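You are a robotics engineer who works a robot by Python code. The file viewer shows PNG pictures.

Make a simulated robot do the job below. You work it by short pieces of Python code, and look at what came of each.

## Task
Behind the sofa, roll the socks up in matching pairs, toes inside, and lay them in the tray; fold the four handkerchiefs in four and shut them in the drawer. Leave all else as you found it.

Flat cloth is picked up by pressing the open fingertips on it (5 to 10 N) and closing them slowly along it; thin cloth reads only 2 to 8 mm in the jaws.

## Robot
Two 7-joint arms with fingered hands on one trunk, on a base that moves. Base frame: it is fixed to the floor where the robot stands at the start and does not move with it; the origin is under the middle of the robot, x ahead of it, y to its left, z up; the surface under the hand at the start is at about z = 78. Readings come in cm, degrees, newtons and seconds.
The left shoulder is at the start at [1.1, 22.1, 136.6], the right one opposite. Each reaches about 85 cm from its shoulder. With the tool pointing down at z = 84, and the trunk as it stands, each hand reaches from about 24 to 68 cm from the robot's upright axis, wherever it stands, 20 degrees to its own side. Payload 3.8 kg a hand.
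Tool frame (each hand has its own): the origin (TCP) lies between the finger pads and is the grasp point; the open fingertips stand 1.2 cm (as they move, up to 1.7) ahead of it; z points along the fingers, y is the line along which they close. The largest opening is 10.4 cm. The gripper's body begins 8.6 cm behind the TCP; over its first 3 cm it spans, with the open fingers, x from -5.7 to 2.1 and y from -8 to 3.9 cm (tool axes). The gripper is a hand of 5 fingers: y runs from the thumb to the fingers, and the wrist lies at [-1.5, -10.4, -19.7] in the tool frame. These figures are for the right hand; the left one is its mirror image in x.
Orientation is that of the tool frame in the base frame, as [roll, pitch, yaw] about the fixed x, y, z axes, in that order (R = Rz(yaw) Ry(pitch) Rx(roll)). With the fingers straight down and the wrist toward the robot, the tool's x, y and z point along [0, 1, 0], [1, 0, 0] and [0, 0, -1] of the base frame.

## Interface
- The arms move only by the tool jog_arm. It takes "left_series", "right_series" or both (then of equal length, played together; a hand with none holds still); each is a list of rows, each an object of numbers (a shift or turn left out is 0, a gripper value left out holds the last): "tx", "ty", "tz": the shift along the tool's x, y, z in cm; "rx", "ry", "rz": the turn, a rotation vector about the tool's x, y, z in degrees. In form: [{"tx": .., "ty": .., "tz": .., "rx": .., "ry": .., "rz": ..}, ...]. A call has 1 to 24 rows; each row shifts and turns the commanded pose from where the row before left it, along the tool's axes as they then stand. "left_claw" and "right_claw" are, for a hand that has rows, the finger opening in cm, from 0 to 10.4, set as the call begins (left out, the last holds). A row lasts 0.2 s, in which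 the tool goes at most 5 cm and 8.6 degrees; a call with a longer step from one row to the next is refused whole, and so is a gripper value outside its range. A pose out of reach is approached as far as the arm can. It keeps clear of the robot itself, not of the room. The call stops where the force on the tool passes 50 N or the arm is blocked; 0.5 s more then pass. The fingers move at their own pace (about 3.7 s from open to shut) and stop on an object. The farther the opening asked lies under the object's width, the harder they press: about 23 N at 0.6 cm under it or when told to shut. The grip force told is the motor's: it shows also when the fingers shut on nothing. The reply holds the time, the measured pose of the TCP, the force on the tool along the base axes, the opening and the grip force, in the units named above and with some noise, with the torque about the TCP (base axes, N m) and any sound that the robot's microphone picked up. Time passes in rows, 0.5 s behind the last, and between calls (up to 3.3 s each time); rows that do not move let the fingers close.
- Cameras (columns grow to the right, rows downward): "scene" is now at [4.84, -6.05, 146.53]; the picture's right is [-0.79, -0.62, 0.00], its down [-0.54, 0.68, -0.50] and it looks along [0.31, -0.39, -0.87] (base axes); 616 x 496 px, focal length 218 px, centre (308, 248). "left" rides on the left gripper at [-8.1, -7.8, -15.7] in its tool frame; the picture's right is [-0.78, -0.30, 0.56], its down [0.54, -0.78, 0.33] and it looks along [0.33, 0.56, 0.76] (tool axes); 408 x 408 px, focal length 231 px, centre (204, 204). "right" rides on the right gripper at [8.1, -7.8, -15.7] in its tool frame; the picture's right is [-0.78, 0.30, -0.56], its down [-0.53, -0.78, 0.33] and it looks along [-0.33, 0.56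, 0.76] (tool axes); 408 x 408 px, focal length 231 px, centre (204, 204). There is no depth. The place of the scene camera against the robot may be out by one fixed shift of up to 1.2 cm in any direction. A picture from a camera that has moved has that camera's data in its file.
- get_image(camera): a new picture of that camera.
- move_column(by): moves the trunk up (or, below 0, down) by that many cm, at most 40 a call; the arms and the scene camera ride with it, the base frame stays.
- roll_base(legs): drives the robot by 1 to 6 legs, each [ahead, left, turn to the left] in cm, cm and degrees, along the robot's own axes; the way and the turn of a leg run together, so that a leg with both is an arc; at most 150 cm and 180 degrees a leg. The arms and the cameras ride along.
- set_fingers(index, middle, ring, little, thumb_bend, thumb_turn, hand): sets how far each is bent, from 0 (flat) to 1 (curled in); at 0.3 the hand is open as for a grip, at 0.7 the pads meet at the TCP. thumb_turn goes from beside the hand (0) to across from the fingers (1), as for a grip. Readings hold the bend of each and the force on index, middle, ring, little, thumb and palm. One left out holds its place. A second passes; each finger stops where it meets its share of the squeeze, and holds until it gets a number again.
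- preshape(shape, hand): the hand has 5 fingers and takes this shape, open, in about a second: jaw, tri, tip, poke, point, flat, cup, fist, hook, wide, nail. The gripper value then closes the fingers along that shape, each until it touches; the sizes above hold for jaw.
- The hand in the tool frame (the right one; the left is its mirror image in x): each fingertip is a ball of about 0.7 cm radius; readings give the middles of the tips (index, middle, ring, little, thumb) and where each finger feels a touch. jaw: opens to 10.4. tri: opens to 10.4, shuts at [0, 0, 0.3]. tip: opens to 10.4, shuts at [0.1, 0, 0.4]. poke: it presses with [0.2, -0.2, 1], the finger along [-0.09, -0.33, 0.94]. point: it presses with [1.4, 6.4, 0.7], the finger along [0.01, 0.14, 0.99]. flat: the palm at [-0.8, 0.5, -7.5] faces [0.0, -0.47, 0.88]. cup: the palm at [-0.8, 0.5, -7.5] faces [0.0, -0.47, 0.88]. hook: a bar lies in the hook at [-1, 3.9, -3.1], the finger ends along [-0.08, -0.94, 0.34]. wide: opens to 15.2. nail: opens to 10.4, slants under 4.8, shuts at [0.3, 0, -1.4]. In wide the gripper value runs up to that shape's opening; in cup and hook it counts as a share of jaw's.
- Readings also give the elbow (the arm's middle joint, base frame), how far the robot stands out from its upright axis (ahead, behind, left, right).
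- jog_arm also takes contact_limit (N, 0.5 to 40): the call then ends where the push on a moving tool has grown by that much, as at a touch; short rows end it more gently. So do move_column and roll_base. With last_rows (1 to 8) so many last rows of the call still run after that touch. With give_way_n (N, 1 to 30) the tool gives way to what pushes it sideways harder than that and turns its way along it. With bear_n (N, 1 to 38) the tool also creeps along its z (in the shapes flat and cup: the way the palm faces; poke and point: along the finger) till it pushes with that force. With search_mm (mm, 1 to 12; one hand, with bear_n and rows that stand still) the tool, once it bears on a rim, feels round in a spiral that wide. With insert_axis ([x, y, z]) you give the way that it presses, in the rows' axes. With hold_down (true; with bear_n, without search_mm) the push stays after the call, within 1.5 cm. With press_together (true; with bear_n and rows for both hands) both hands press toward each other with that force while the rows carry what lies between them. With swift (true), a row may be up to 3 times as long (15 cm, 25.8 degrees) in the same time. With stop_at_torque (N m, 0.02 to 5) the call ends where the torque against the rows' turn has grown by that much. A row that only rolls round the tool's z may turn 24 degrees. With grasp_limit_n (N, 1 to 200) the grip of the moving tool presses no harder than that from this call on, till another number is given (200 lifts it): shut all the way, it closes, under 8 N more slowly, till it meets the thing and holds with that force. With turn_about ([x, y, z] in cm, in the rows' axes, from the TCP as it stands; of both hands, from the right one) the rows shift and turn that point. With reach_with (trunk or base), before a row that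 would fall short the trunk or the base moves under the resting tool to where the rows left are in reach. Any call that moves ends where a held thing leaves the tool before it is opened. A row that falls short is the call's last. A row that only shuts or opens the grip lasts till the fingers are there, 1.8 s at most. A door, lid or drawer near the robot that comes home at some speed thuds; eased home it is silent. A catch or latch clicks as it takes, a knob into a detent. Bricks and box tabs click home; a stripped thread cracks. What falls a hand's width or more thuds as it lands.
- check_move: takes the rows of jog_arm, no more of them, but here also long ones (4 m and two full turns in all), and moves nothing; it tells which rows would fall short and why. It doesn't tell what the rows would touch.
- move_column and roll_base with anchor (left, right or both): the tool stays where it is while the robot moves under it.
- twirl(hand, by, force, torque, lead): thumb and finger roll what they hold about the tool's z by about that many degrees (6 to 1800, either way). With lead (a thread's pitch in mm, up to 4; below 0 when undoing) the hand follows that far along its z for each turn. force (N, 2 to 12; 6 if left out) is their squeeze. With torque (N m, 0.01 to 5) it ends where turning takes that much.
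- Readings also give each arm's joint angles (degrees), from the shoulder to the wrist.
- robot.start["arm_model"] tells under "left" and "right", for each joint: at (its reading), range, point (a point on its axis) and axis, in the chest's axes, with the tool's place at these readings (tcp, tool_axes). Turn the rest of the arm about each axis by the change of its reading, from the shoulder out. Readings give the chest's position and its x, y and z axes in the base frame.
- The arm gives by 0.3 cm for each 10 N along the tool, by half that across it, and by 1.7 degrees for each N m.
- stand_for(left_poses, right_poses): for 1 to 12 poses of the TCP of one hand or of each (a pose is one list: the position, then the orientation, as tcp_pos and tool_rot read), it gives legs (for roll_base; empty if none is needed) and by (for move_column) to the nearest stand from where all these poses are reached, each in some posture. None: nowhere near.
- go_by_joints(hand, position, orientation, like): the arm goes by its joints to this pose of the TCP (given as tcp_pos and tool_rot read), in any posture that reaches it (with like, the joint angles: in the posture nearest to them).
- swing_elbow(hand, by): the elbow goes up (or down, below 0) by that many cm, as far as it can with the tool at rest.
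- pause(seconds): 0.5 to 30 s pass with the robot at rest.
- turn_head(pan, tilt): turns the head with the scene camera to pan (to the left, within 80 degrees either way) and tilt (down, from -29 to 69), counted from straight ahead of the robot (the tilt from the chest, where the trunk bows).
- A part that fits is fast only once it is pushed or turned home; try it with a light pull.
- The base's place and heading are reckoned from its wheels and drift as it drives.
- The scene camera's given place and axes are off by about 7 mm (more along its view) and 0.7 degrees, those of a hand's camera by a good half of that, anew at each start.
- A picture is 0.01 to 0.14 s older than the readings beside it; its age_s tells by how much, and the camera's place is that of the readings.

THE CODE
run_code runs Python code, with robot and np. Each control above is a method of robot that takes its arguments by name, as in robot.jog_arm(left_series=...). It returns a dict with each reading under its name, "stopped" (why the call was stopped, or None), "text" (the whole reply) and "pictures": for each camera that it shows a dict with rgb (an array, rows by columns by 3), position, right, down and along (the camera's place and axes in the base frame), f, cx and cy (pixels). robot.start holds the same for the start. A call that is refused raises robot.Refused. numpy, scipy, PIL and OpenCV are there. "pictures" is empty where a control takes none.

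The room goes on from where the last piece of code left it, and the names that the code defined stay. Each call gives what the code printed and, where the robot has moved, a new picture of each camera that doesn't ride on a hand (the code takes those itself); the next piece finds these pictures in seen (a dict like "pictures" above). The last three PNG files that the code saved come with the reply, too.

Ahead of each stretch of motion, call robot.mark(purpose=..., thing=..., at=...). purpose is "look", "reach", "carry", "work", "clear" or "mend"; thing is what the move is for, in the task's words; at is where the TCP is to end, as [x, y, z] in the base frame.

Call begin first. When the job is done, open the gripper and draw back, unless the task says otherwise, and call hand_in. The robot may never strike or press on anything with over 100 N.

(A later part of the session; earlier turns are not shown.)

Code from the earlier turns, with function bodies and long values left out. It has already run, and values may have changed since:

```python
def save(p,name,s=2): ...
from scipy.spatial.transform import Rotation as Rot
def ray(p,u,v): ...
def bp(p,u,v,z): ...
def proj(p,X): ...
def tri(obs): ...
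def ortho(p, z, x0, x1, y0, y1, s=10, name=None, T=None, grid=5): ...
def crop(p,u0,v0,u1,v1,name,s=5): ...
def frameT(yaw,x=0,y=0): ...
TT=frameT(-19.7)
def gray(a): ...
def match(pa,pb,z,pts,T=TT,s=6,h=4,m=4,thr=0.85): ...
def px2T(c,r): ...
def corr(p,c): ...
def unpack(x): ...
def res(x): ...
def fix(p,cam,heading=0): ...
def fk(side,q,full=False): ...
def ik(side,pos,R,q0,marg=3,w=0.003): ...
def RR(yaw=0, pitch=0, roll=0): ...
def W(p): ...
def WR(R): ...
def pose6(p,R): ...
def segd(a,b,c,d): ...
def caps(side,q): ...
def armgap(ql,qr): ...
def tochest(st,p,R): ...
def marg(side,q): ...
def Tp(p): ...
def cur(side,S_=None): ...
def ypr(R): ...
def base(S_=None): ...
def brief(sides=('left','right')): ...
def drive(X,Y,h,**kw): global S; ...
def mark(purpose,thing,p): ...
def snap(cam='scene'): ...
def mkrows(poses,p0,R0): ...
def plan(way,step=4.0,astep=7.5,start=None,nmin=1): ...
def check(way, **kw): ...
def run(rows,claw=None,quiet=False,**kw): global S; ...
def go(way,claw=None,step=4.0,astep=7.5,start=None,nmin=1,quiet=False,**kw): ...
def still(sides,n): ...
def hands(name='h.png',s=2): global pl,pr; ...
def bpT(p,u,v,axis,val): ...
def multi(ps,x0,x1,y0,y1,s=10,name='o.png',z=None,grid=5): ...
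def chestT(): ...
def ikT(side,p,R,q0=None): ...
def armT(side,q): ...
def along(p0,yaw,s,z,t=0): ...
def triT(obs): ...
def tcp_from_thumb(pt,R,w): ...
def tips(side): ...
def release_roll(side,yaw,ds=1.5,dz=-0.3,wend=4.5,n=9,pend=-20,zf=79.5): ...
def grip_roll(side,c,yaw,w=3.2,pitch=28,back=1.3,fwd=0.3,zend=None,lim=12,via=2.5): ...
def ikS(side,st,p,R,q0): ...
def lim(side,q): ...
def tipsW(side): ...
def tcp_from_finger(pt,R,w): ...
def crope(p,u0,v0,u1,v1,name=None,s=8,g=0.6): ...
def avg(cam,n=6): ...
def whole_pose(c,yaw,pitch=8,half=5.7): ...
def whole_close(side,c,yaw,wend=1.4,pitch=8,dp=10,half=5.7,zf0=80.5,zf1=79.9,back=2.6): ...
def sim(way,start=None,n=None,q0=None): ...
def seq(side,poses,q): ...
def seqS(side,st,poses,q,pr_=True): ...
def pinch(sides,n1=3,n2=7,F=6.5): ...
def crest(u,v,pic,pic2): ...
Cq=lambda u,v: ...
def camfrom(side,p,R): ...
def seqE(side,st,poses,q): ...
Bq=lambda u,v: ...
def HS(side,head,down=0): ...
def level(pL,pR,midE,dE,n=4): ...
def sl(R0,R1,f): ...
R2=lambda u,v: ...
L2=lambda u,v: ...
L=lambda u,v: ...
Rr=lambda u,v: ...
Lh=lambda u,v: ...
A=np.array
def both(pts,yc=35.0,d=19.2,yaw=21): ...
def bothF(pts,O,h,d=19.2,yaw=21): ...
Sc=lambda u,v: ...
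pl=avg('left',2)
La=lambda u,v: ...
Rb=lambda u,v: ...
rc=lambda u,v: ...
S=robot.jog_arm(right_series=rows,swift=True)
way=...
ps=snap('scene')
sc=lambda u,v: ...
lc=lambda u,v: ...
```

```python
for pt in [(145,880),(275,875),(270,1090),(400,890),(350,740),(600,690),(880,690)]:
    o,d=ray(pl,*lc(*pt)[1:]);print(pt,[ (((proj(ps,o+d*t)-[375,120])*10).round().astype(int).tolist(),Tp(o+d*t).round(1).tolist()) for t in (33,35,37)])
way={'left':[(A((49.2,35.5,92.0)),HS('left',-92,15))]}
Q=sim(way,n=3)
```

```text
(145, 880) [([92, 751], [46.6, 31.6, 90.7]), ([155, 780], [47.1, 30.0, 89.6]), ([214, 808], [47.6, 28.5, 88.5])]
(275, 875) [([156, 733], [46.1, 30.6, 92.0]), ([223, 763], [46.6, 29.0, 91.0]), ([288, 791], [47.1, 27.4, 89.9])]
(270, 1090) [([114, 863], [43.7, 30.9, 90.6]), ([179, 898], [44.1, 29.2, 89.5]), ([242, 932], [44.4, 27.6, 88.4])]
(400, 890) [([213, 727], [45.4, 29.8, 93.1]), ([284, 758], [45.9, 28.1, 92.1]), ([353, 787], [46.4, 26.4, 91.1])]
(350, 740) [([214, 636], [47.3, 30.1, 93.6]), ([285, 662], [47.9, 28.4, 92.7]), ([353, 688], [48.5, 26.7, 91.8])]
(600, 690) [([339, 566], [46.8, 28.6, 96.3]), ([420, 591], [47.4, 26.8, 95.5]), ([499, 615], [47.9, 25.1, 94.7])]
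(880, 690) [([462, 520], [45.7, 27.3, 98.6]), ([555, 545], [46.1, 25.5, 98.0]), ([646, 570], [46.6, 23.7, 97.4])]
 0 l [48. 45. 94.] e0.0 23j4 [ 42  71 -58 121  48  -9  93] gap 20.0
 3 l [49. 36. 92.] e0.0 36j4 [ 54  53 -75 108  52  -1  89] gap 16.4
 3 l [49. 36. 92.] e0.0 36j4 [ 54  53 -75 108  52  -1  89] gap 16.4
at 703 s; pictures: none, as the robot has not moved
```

```python
mark('reach','yellow handkerchief, second corner',(49.6,26.8,92.6))
pl0=pl;ps0=ps
go({'left':[(A((49.6,33.0,92.6)),HS('left',-92,15))]},claw={'left':2.0})
print(tips('left').round(1));print(S['right_fingertips'])
ps=snap('scene');pl=snap('left')
crop(pl,170,160,340,330,'l.png',7)
crop(ps,345,120,465,230,'s.png',9)
```

```text
t 704.5 stopped: None base [-0.9 35.8  0. ] chest [ -0.3  35.8 116.7] bow 7.1
  left [49.49 33.   92.68] ypr [ -2.   -0.2 -75. ] F [-1.  -1.5  0.6] w 2.16 g 0.1 ff [0.1, 0.0, 0.1, 0.0, 0.0, 0.0] q [50, 48, -69, 108, 49, -6, 90]
  ! left joints allow a turn about the tool's z of: [360.0, -180.0]
[[50.9 32.5 93.2]
 [51.2 33.  91.6]
 [51.3 33.7 90.1]
 [51.5 35.2 88.7]
 [48.3 32.9 92.7]]
[[0.8, 0.01, 0.37], [-1.08, 0.45, 0.56], [-2.68, -0.03, -0.03], [-4.37, 0.11, -1.18], [-0.41, -0.63, 0.31]]
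at 705 s; pictures: scene, l.png, s.png
```

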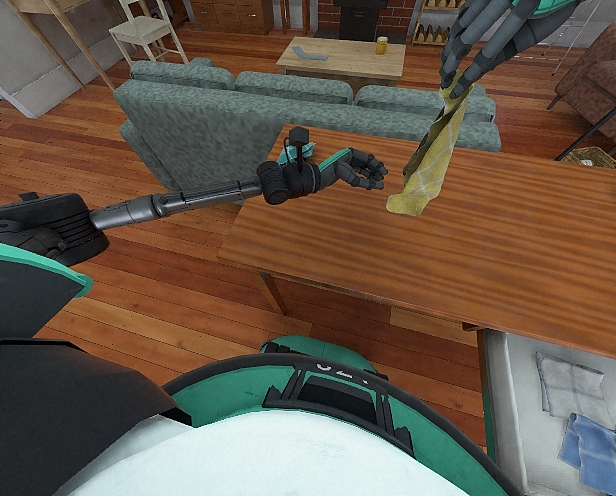

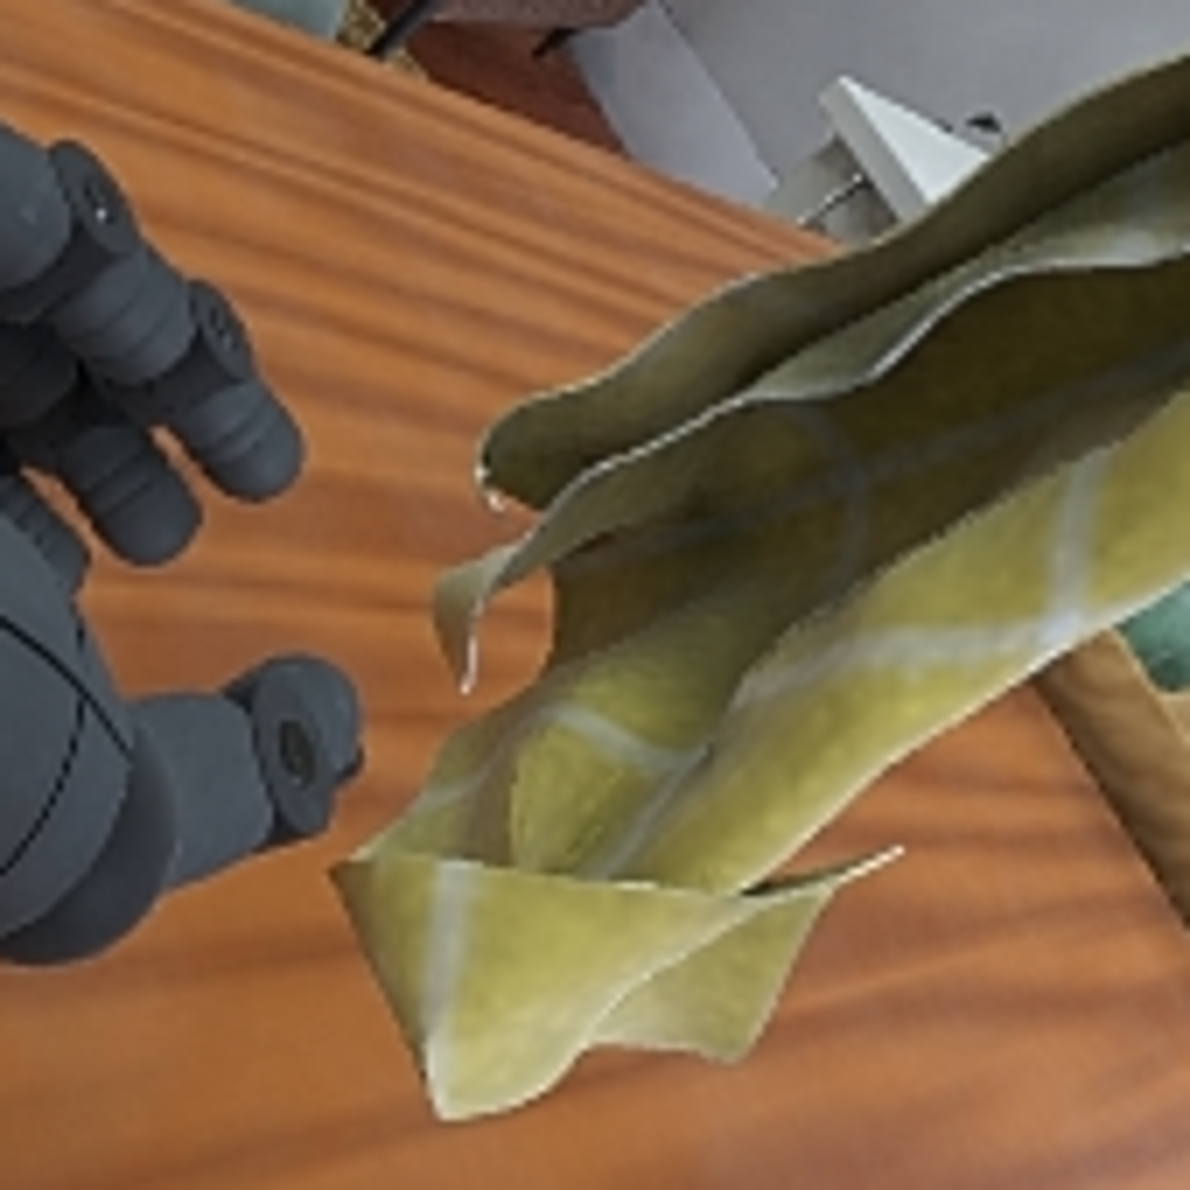

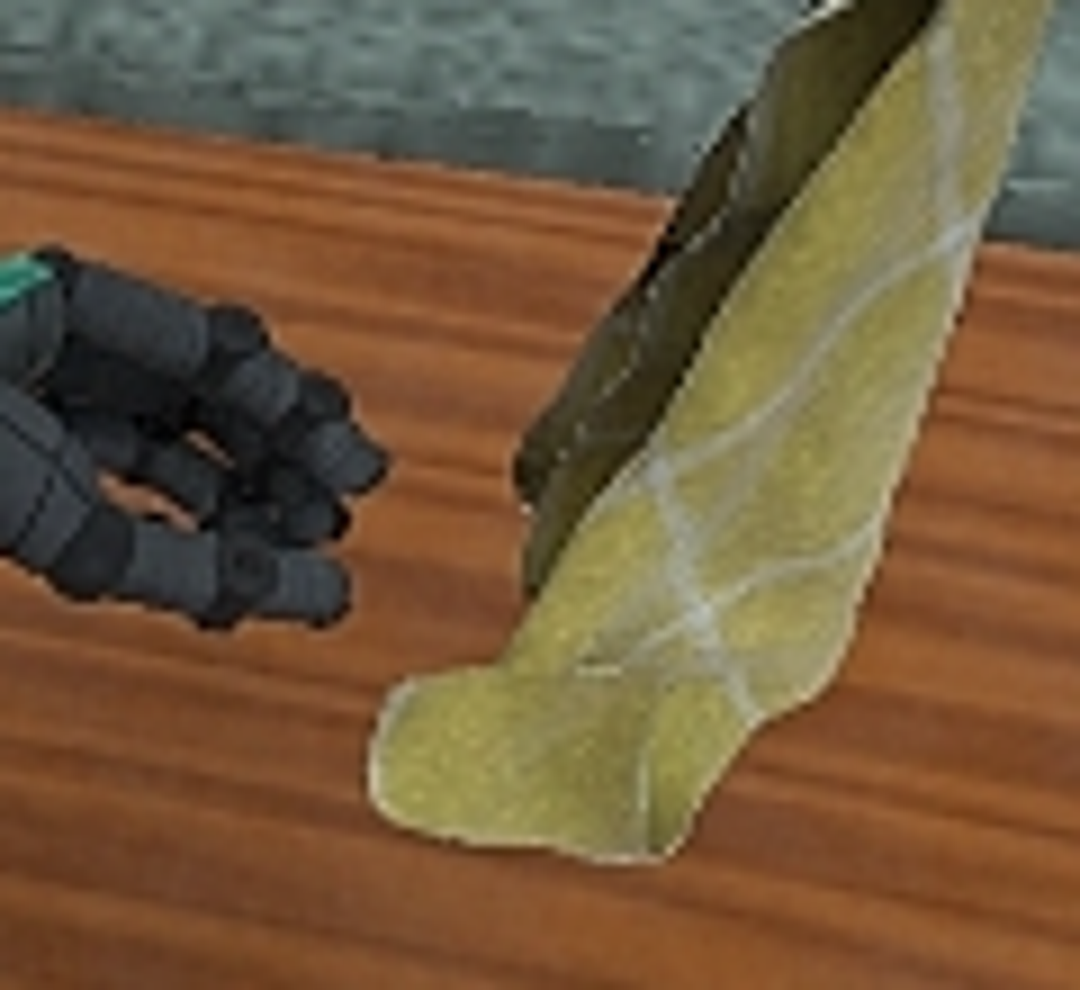

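```python
l0=lambda u,v:(pl0,285+u/9,180+v/9); l1=lambda u,v:(pl,170+u/7,160+v/7); s1=lambda u,v:(ps,345+u/9,120+v/9)
print('tip',triT([l0(265,727),l1(465,692)]),triT([l1(465,692),s1(535,600)]))
print('bend',triT([l0(225,640),l1(437,595)]),triT([l1(437,595),s1(522,560)]))
print('hem a',triT([l0(400,520),l1(590,470)]),triT([l1(590,470),s1(565,450)]))
print('hem18',triT([l0(585,462),l1(775,402)]))
print('bh',triT([l0(335,628),l1(548,568)]))
print('U',triT([l0(282,535),l1(482,475)]),triT([l1(482,475),s1(515,470)]))
print('D',triT([l0(725,893),l1(902,850)]))
print('cross',triT([l0(880,690),l1(1065,625)]),triT([l1(1065,625),s1(660,465)]))
for t in tips('left'): print(((proj(ps,W(t))-[345,120])*9).round(),((proj(pl,W(t))-[170,160])*7).round())
```

```text
tip (array([49.18, 26.86, 90.7 ]), np.float64(0.8)) (array([48.75, 27.97, 91.7 ]), np.float64(1.7))
bend (array([51.57, 24.83, 89.55]), np.float64(0.8)) (array([49.92, 28.32, 91.99]), np.float64(0.1))
hem a (array([50.69, 27.08, 94.41]), np.float64(0.9)) (array([49.97, 28.49, 95.16]), np.float64(0.1))
hem18 (array([ 40.23,  50.89, 106.33]), np.float64(4.2))
bh (array([52.59, 20.33, 89.05]), np.float64(0.4))
U (array([52.37, 25.47, 91.77]), np.float64(0.1)) (array([50.5 , 29.2 , 94.03]), np.float64(0.3))
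D (array([44.6 , 26.13, 95.22]), np.float64(0.9))
cross (array([45.51, 27.98, 98.95]), np.float64(1.0)) (array([45.54, 27.82, 98.92]), np.float64(1.0))
[360. 464.] [254. 467.]
[321. 503.] [139. 510.]
[279. 542.] [ 32. 562.]
[208. 563.] [-126.  591.]
[325. 556.] [277. 679.]
at 705 s; pictures: none, as the robot has not moved
```

```python
Rg=HS('left',-92,10)@Rot.from_euler('z',-22,degrees=True).as_matrix()
Pg=A((49.6,26.9,92.3))
way={'left':[(A((49.6,30.8,92.4)),Rg),(Pg,Rg)]}
Q=sim(way,n=3)
print('cam',(Pg+Rg@A([-8.1,-7.8,-15.7])).round(1),(np.array(S['left_fingertips'])@Rg.T+Pg).round(1))
p,R=cur('right');print('right knuckles',[(p+R@A(v)).round(1) for v in [(0.6,3.9,-4),(0.6,3.9,-8),(-4,3.9,-6)]])
go(way,step=1.5,astep=6)
ps=snap('scene');pl=snap('left')
crop(pl,130,160,300,330,'l.png',7)
crop(ps,345,120,465,230,'s.png',9)
```

```text
0 l [50. 33. 93.] e0.0 36j4 [ 50  48 -67 108  51 -11  94] gap 14.5
 3 l [50. 27. 92.] e0.0 38j4 [ 46  36 -62 106  44 -26 108] gap 9.1
 3 l [50. 27. 92.] e0.0 38j4 [ 46  36 -62 106  44 -26 108] gap 9.1
cam [ 45.9  40.7 105.3] [[51.1 26.5 92.3]
 [50.8 26.9 90.6]
 [50.2 27.5 89.2]
 [49.9 28.9 87.8]
 [48.5 26.7 92.8]]
right knuckles [array([ 45.2,  28.8, 115.8]), array([ 45.3,  27.1, 119.4]), array([ 48.9,  30.5, 118.8])]
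t 706.9 stopped: None base [-0.9 35.8  0. ] chest [ -0.2  35.7 116.7] bow 7.2
  left [49.63 26.83 92.29] ypr [  1.7 -21.5 -79.4] F [-0.8 -1.4  0.6] w 2.03 g 0.0 ff [0.0, 0.0, 0.0, 0.0, 0.0, 0.0] q [46, 36, -61, 106, 46, -26, 106]
  ! left joints allow a turn about the tool's z of: [360.0, -150.0]
at 708 s; pictures: scene, l.png, s.png
```

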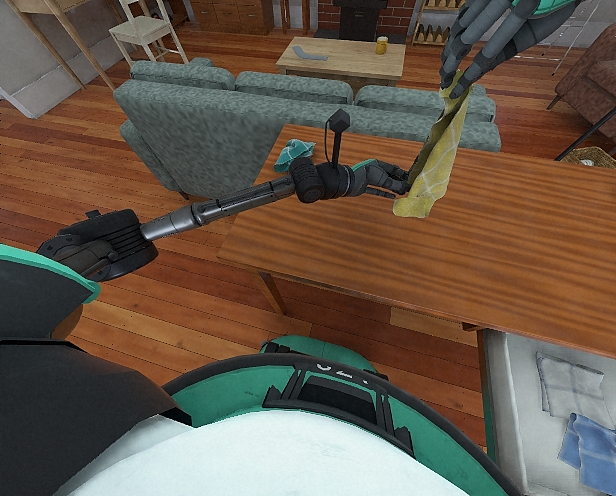

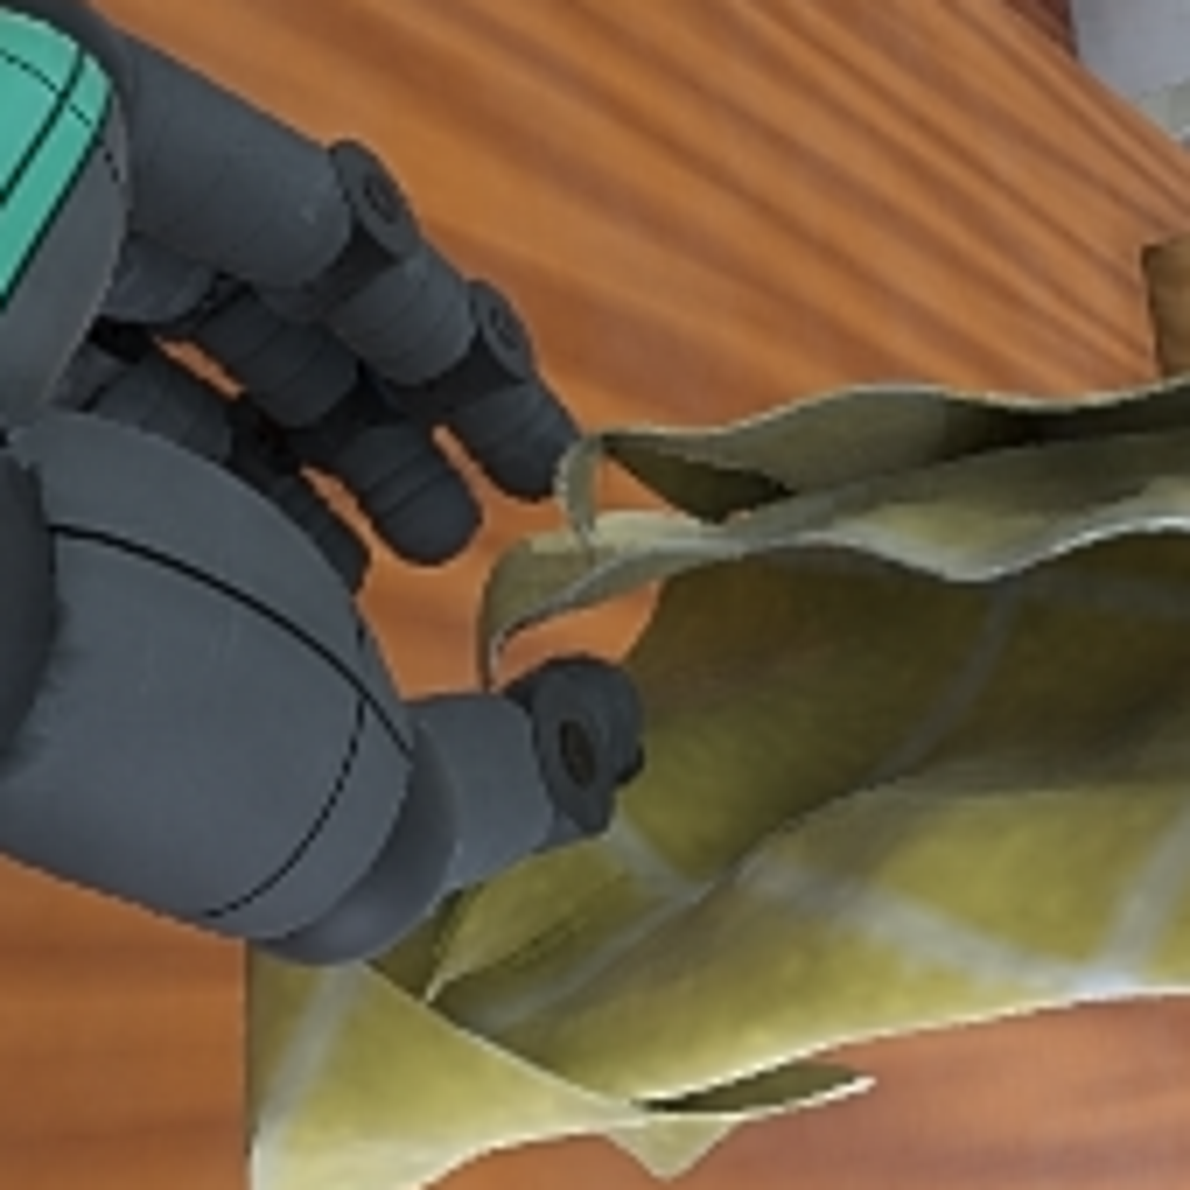

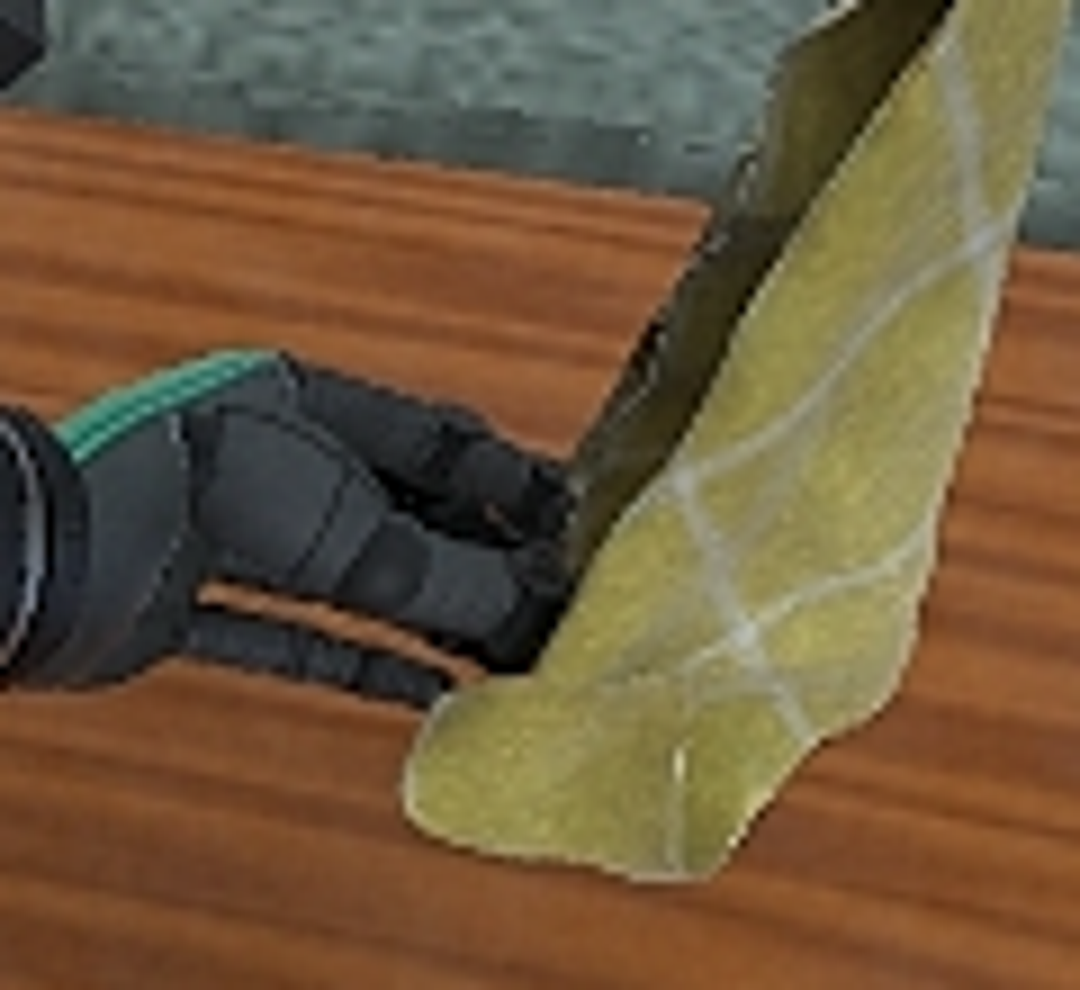

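```python
l2=lambda u,v:(pl,130+u/7,160+v/7); s1=lambda u,v:(ps,345+u/9,120+v/9)
p,R=cur('left');tl=lambda X:(R.T@(A(X)-p)).round(1)
print('cross',triT([l2(1095,985),s1(683,480)]));print('D',triT([l2(872,1082),s1(682,683)]))
for pt in [(490,688),(500,640),(600,590),(700,560),(830,540),(510,552),(660,515),(590,555),(560,480)]:
    o,d=ray(pl,*l2(*pt)[1:]);print(pt,[(tl(Tp(o+d*t)).tolist(),((proj(ps,o+d*t)-[345,120])*9).round().astype(int).tolist()) for t in (17.5,18.5,19.5,20.5)])
```

```text
cross (array([45.24, 27.35, 98.93]), np.float64(1.6))
D (array([44.09, 25.57, 95.31]), np.float64(5.5))
(490, 688) [([-0.1, -1.7, -1.6], [536, 574]), ([0.4, -1.3, -0.8], [558, 597]), ([0.8, -0.9, 0.0], [579, 619]), ([1.3, -0.6, 0.8], [599, 641])]
(500, 640) [([-0.4, -1.3, -1.6], [541, 554]), ([0.1, -0.9, -0.8], [562, 576]), ([0.5, -0.5, 0.0], [583, 598]), ([0.9, -0.1, 0.8], [604, 619])]
(600, 590) [([-1.5, -1.1, -1.1], [586, 514]), ([-1.1, -0.8, -0.3], [610, 535]), ([-0.7, -0.4, 0.5], [633, 555]), ([-0.3, 0.0, 1.4], [656, 575])]
(700, 560) [([-2.5, -1.2, -0.7], [631, 480]), ([-2.2, -0.8, 0.2], [657, 499]), ([-1.8, -0.4, 1.0], [683, 518]), ([-1.5, -0.1, 1.9], [708, 537])]
(830, 540) [([-3.7, -1.5, -0.2], [689, 439]), ([-3.5, -1.2, 0.7], [718, 457]), ([-3.2, -0.8, 1.6], [748, 475]), ([-3.0, -0.4, 2.5], [776, 492])]
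(510, 552) [([-0.9, -0.5, -1.7], [544, 519]), ([-0.5, -0.1, -0.9], [565, 539]), ([-0.1, 0.4, -0.1], [587, 559]), ([0.3, 0.8, 0.7], [607, 578])]
(660, 515) [([-2.4, -0.7, -1.0], [611, 471]), ([-2.0, -0.3, -0.1], [637, 490]), ([-1.7, 0.2, 0.7], [661, 508]), ([-1.4, 0.6, 1.5], [685, 526])]
(590, 555) [([-1.6, -0.8, -1.3], [580, 503]), ([-1.2, -0.4, -0.4], [604, 523]), ([-0.8, 0.0, 0.4], [627, 542]), ([-0.4, 0.4, 1.2], [650, 562])]
(560, 480) [([-1.7, -0.0, -1.6], [565, 480]), ([-1.3, 0.4, -0.8], [587, 498]), ([-1.0, 0.9, -0.0], [609, 517]), ([-0.6, 1.4, 0.8], [631, 535])]
at 708 s; pictures: none, as the robot has not moved
```

```python
p,R=cur('left')
go({'left':[(p+R@A([-0.15,0.1,1.4]),R)]},claw={'left':1.5},nmin=3)
ps=snap('scene');pl=snap('left')
crop(pl,130,160,300,330,'l.png',7)
crop(ps,345,120,465,230,'s.png',9)
```

```text
t 709.2 stopped: None base [-0.9 35.8  0. ] chest [ -0.2  35.8 116.7] bow 7.2
  left [49.7  25.43 92.11] ypr [  1.7 -21.5 -79.3] F [-0.9 -1.4  0.6] w 1.22 g 3.5 ff [0.1, 0.1, 0.0, 0.1, 0.0, 0.1] q [45, 33, -60, 104, 44, -27, 107]
  ! left joints allow a turn about the tool's z of: [150.0, -160.0]
at 710 s; pictures: scene, l.png, s.png
```

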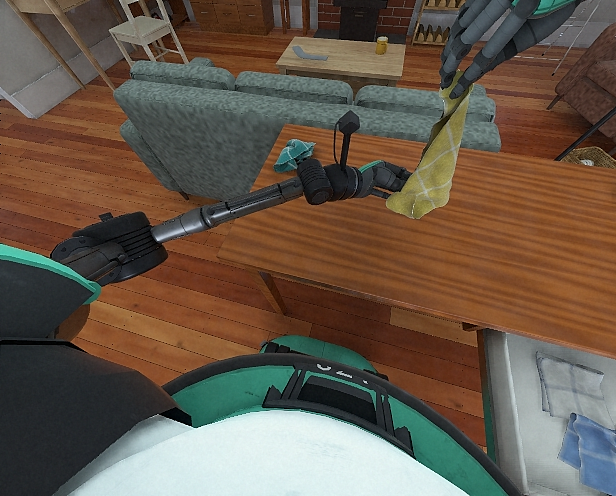

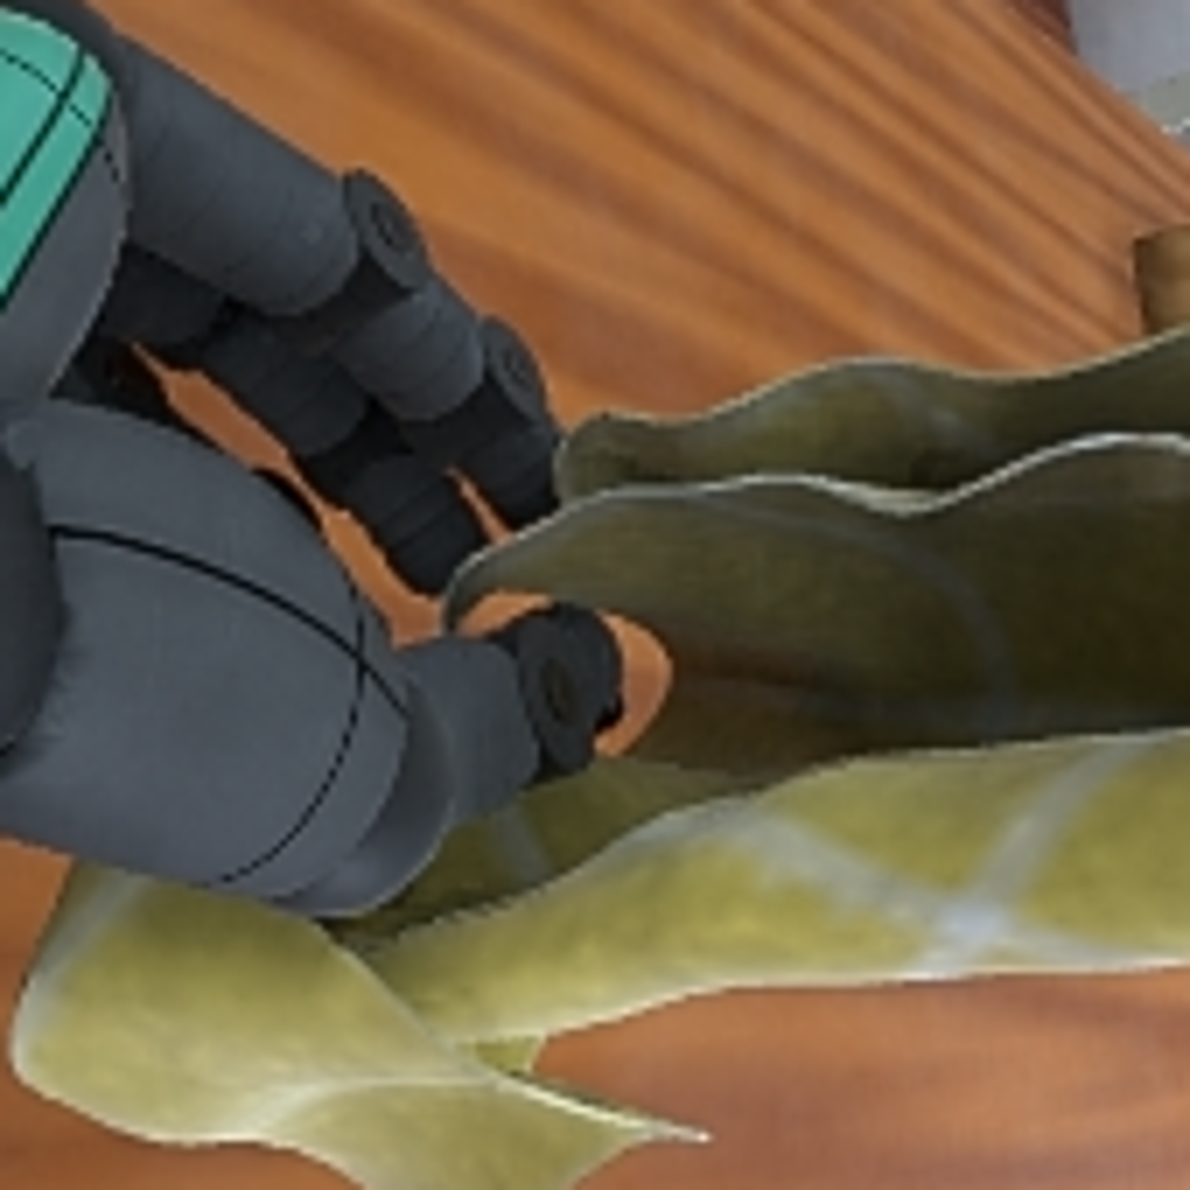

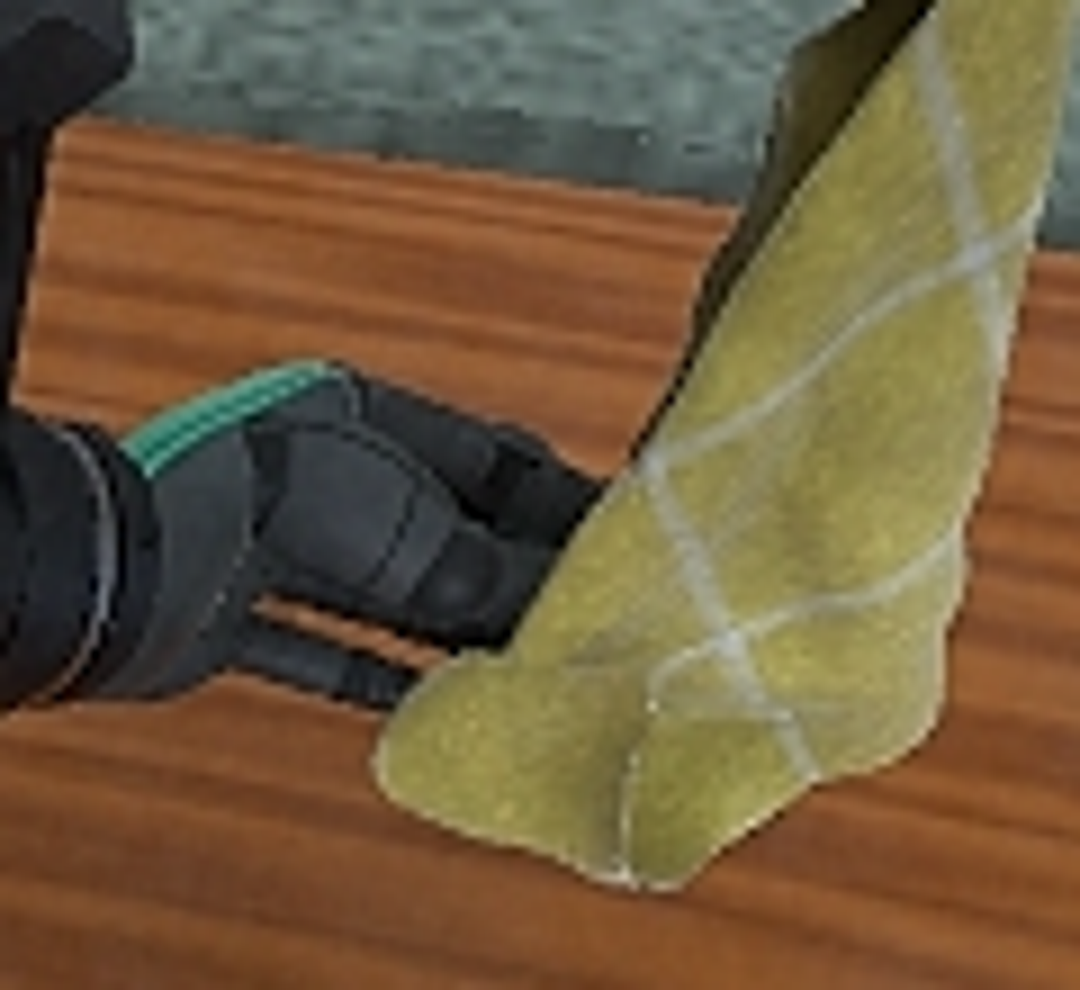

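```python
p,R=cur('left')
def tp(pt,y):
    o,d=ray(pl,*l2(*pt)[1:]);o=R.T@(Tp(o)-p);d=R.T@TT[:3,:3].T@d;X=o+d*(y-o[1])/d[1];return X.round(1).tolist()
for nm,pts in [('side',[(445,625),(455,575),(520,535),(600,495),(700,485),(780,478)]),('bottom',[(460,625),(490,595),(545,595),(600,610),(660,650)]),('U',[(558,470),(600,415)])]:
    for pt in pts: print(nm,pt,[tp(pt,y) for y in (-0.4,0,0.4)])
print(S['left_fingertips'])
```

```text
side (445, 625) [[0.6, -0.4, -0.8], [1.0, 0.0, -0.0], [1.5, 0.4, 0.8]]
side (455, 575) [[-0.2, -0.4, -1.7], [0.2, 0.0, -1.0], [0.6, 0.4, -0.2]]
side (520, 535) [[-1.1, -0.4, -1.7], [-0.8, 0.0, -1.0], [-0.4, 0.4, -0.2]]
side (600, 495) [[-2.1, -0.4, -1.5], [-1.8, 0.0, -0.8], [-1.5, 0.4, -0.0]]
side (700, 485) [[-2.8, -0.4, -0.5], [-2.5, 0.0, 0.3], [-2.3, 0.4, 1.1]]
side (780, 478) [[-3.4, -0.4, 0.4], [-3.2, 0.0, 1.2], [-2.9, 0.4, 2.1]]
bottom (460, 625) [[0.5, -0.4, -0.6], [1.0, 0.0, 0.2], [1.4, 0.4, 1.0]]
bottom (490, 595) [[-0.1, -0.4, -0.9], [0.3, 0.0, -0.1], [0.7, 0.4, 0.7]]
bottom (545, 595) [[-0.4, -0.4, -0.2], [-0.0, 0.0, 0.7], [0.4, 0.4, 1.5]]
bottom (600, 610) [[-0.5, -0.4, 1.0], [-0.1, 0.0, 1.8], [0.3, 0.4, 2.7]]
bottom (660, 650) [[-0.2, -0.4, 3.0], [0.2, 0.0, 4.0], [0.6, 0.4, 4.9]]
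U (558, 470) [[-2.1, -0.4, -2.4], [-1.8, 0.0, -1.7], [-1.5, 0.4, -1.0]]
U (600, 415) [[-3.0, -0.4, -2.9], [-2.7, 0.0, -2.2], [-2.4, 0.4, -1.6]]
[[-0.53, 0.93, 0.28], [1.19, 1.21, 0.35], [2.72, 0.95, -0.03], [4.16, 1.17, -1.21], [-0.18, -0.49, -0.03]]
at 710 s; pictures: none, as the robot has not moved
```

```python
p,R=cur('left')
go({'left':[(p+R@A([-0.2,0,0]),R),(p+R@A([-1.5,-0.1,0.1]),R)]},claw={'left':2.2},step=0.35)
ps=snap('scene');pl=snap('left')
crop(pl,130,160,300,330,'l.png',7)
crop(ps,345,120,465,230,'s.png',9);print(S['left_fingertips'])
```

```text
t 711.3 stopped: None base [-0.9 35.8  0. ] chest [ -0.2  35.7 116.6] bow 7.2
  left [50.24 25.12 93.53] ypr [  1.6 -21.5 -79.4] F [-0.9 -1.5  0.6] w 2.3 g 0.0 ff [0.0, 0.0, 0.1, 0.0, 0.0, 0.1] q [48, 32, -61, 105, 44, -28, 109]
  ! left joints allow a turn about the tool's z of: [150.0, -150.0]
[[-0.55, 1.81, 0.43], [1.07, 1.8, 0.46], [2.74, 1.91, 0.01], [4.32, 2.07, -1.21], [0.0, -1.86, 0.32]]
at 712 s; pictures: scene, l.png, s.png
```

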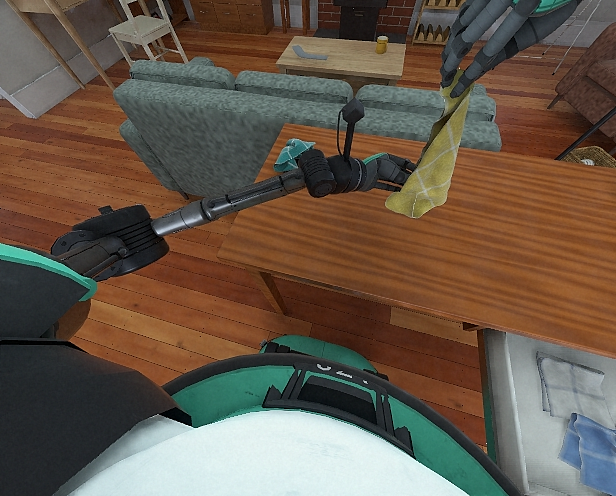

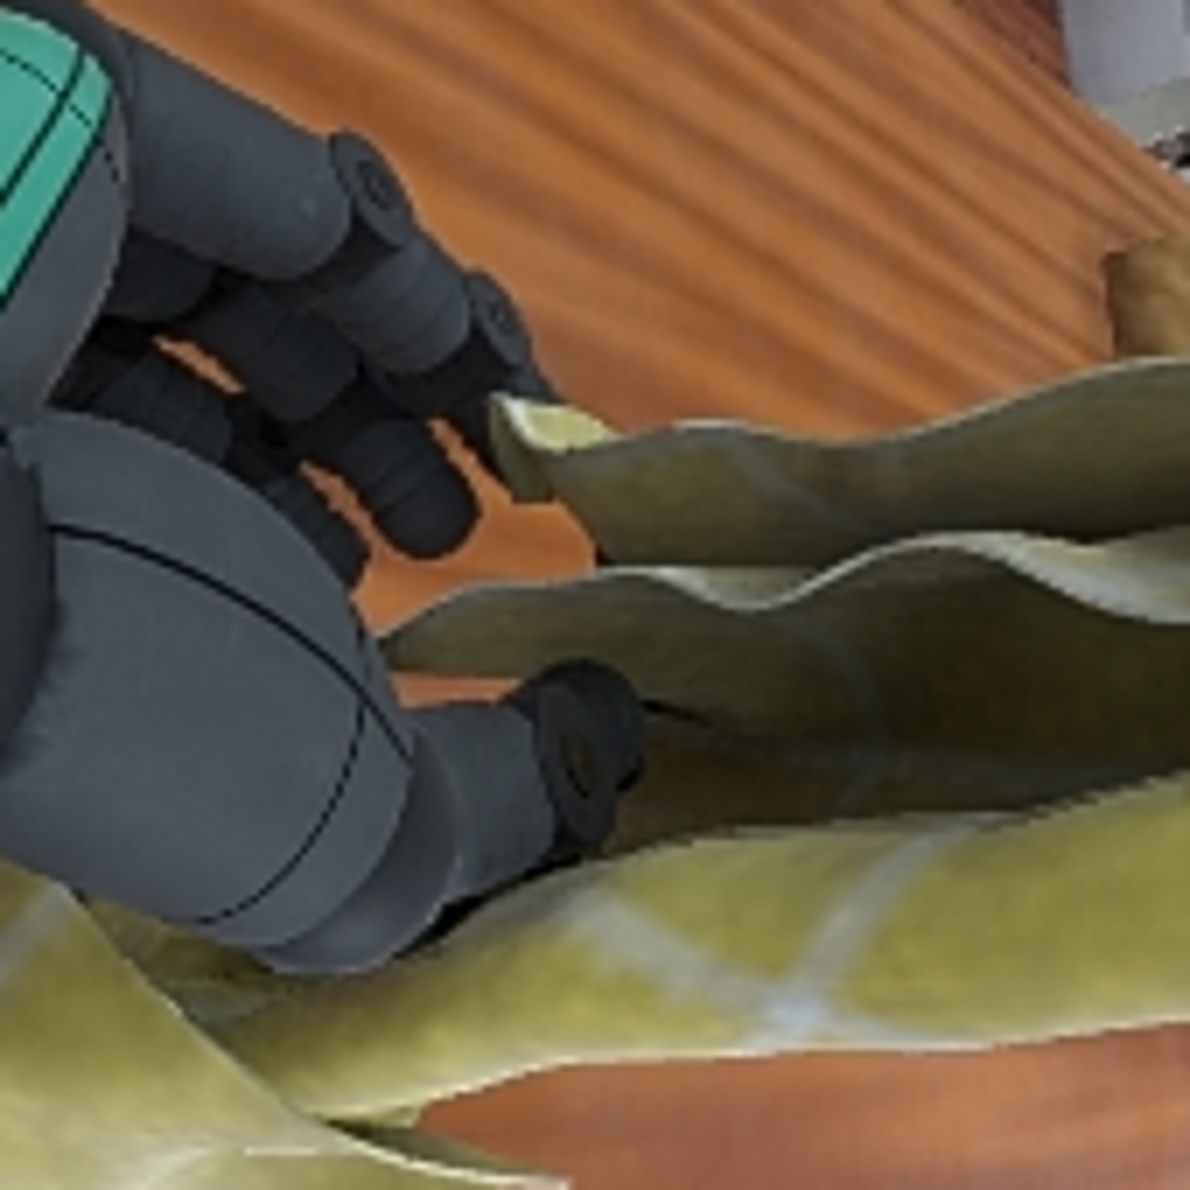

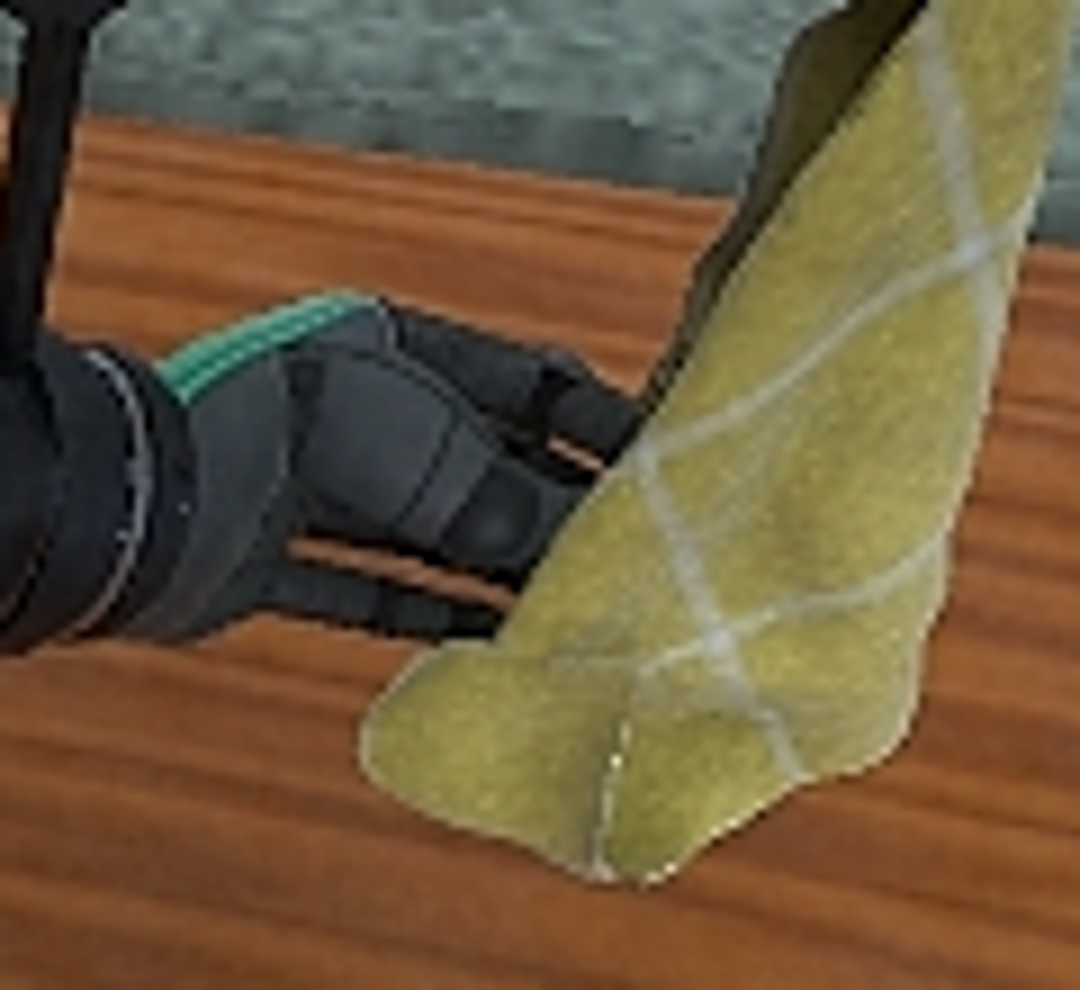

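```python
p,R=cur('left')
for nm,pts,ys in [('side',[(385,640),(460,595),(600,570),(750,605)],(-1.2,-0.8,-0.4)),('bottom',[(400,675),(520,675)],(-1.2,-0.8,-0.4)),('U',[(492,398),(515,500),(558,503),(595,560)],(0.4,0.8,1.1))]:
    for pt in pts: print(nm,pt,[tp(pt,y) for y in ys])
for v in [(-0.55,1.81,0.43),(-0.27,1.15,0.4),(0,0,0.35),(0,-1.86,0.32)]: print(v,((proj(pl,W(p+R@A(v)))-[130,160])*7).round())
```

```text
side (385, 640) [[0.2, -1.2, -2.7], [0.7, -0.8, -1.9], [1.2, -0.4, -1.2]]
side (460, 595) [[-0.7, -1.2, -2.6], [-0.3, -0.8, -1.9], [0.1, -0.4, -1.1]]
side (600, 570) [[-1.8, -1.2, -1.5], [-1.4, -0.8, -0.7], [-1.0, -0.4, 0.2]]
side (750, 605) [[-2.2, -1.2, 1.3], [-1.8, -0.8, 2.3], [-1.5, -0.4, 3.3]]
bottom (400, 675) [[0.7, -1.2, -1.8], [1.2, -0.8, -1.0], [1.7, -0.4, -0.2]]
bottom (520, 675) [[0.2, -1.2, -0.2], [0.7, -0.8, 0.7], [1.1, -0.4, 1.5]]
U (492, 398) [[-1.9, 0.4, -2.9], [-1.6, 0.8, -2.3], [-1.4, 1.1, -1.8]]
U (515, 500) [[-0.8, 0.4, -0.9], [-0.5, 0.8, -0.2], [-0.2, 1.1, 0.3]]
U (558, 503) [[-1.0, 0.4, -0.3], [-0.7, 0.8, 0.4], [-0.4, 1.1, 1.0]]
U (595, 560) [[-0.4, 0.4, 1.5], [-0.1, 0.8, 2.3], [0.2, 1.1, 2.9]]
(-0.55, 1.81, 0.43) [523. 441.]
(-0.27, 1.15, 0.4) [520. 495.]
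(0, 0, 0.35) [529. 586.]
(0, -1.86, 0.32) [577. 728.]
at 712 s; pictures: none, as the robot has not moved
```

```python
p,R=cur('left')
go({'left':[(p+R@A([0.9,0,0]),R),(p+R@A([0.9,-1.15,0]),R),(p+R@A([-0.3,-1.15,0]),R)]},step=0.45)
ps=snap('scene');pl=snap('left')
crop(pl,130,160,300,330,'l.png',7);print(S['left_fingertips'])
```

```text
t 713.9 stopped: None base [-0.9 35.8  0. ] chest [ -0.2  35.7 116.6] bow 7.2
  left [49.16 25.   94.21] ypr [  1.6 -21.5 -79.4] F [-0.9 -1.6  0.7] w 2.3 g 0.1 ff [0.1, 0.0, 0.0, 0.1, 0.1, 0.0] q [46, 33, -59, 107, 42, -30, 110]
  ! left joints allow a turn about the tool's z of: [360.0, -140.0]
[[-0.55, 1.81, 0.43], [1.07, 1.8, 0.46], [2.74, 1.91, 0.01], [4.32, 2.07, -1.21], [0.0, -1.86, 0.32]]
at 714 s; pictures: scene, l.png
```

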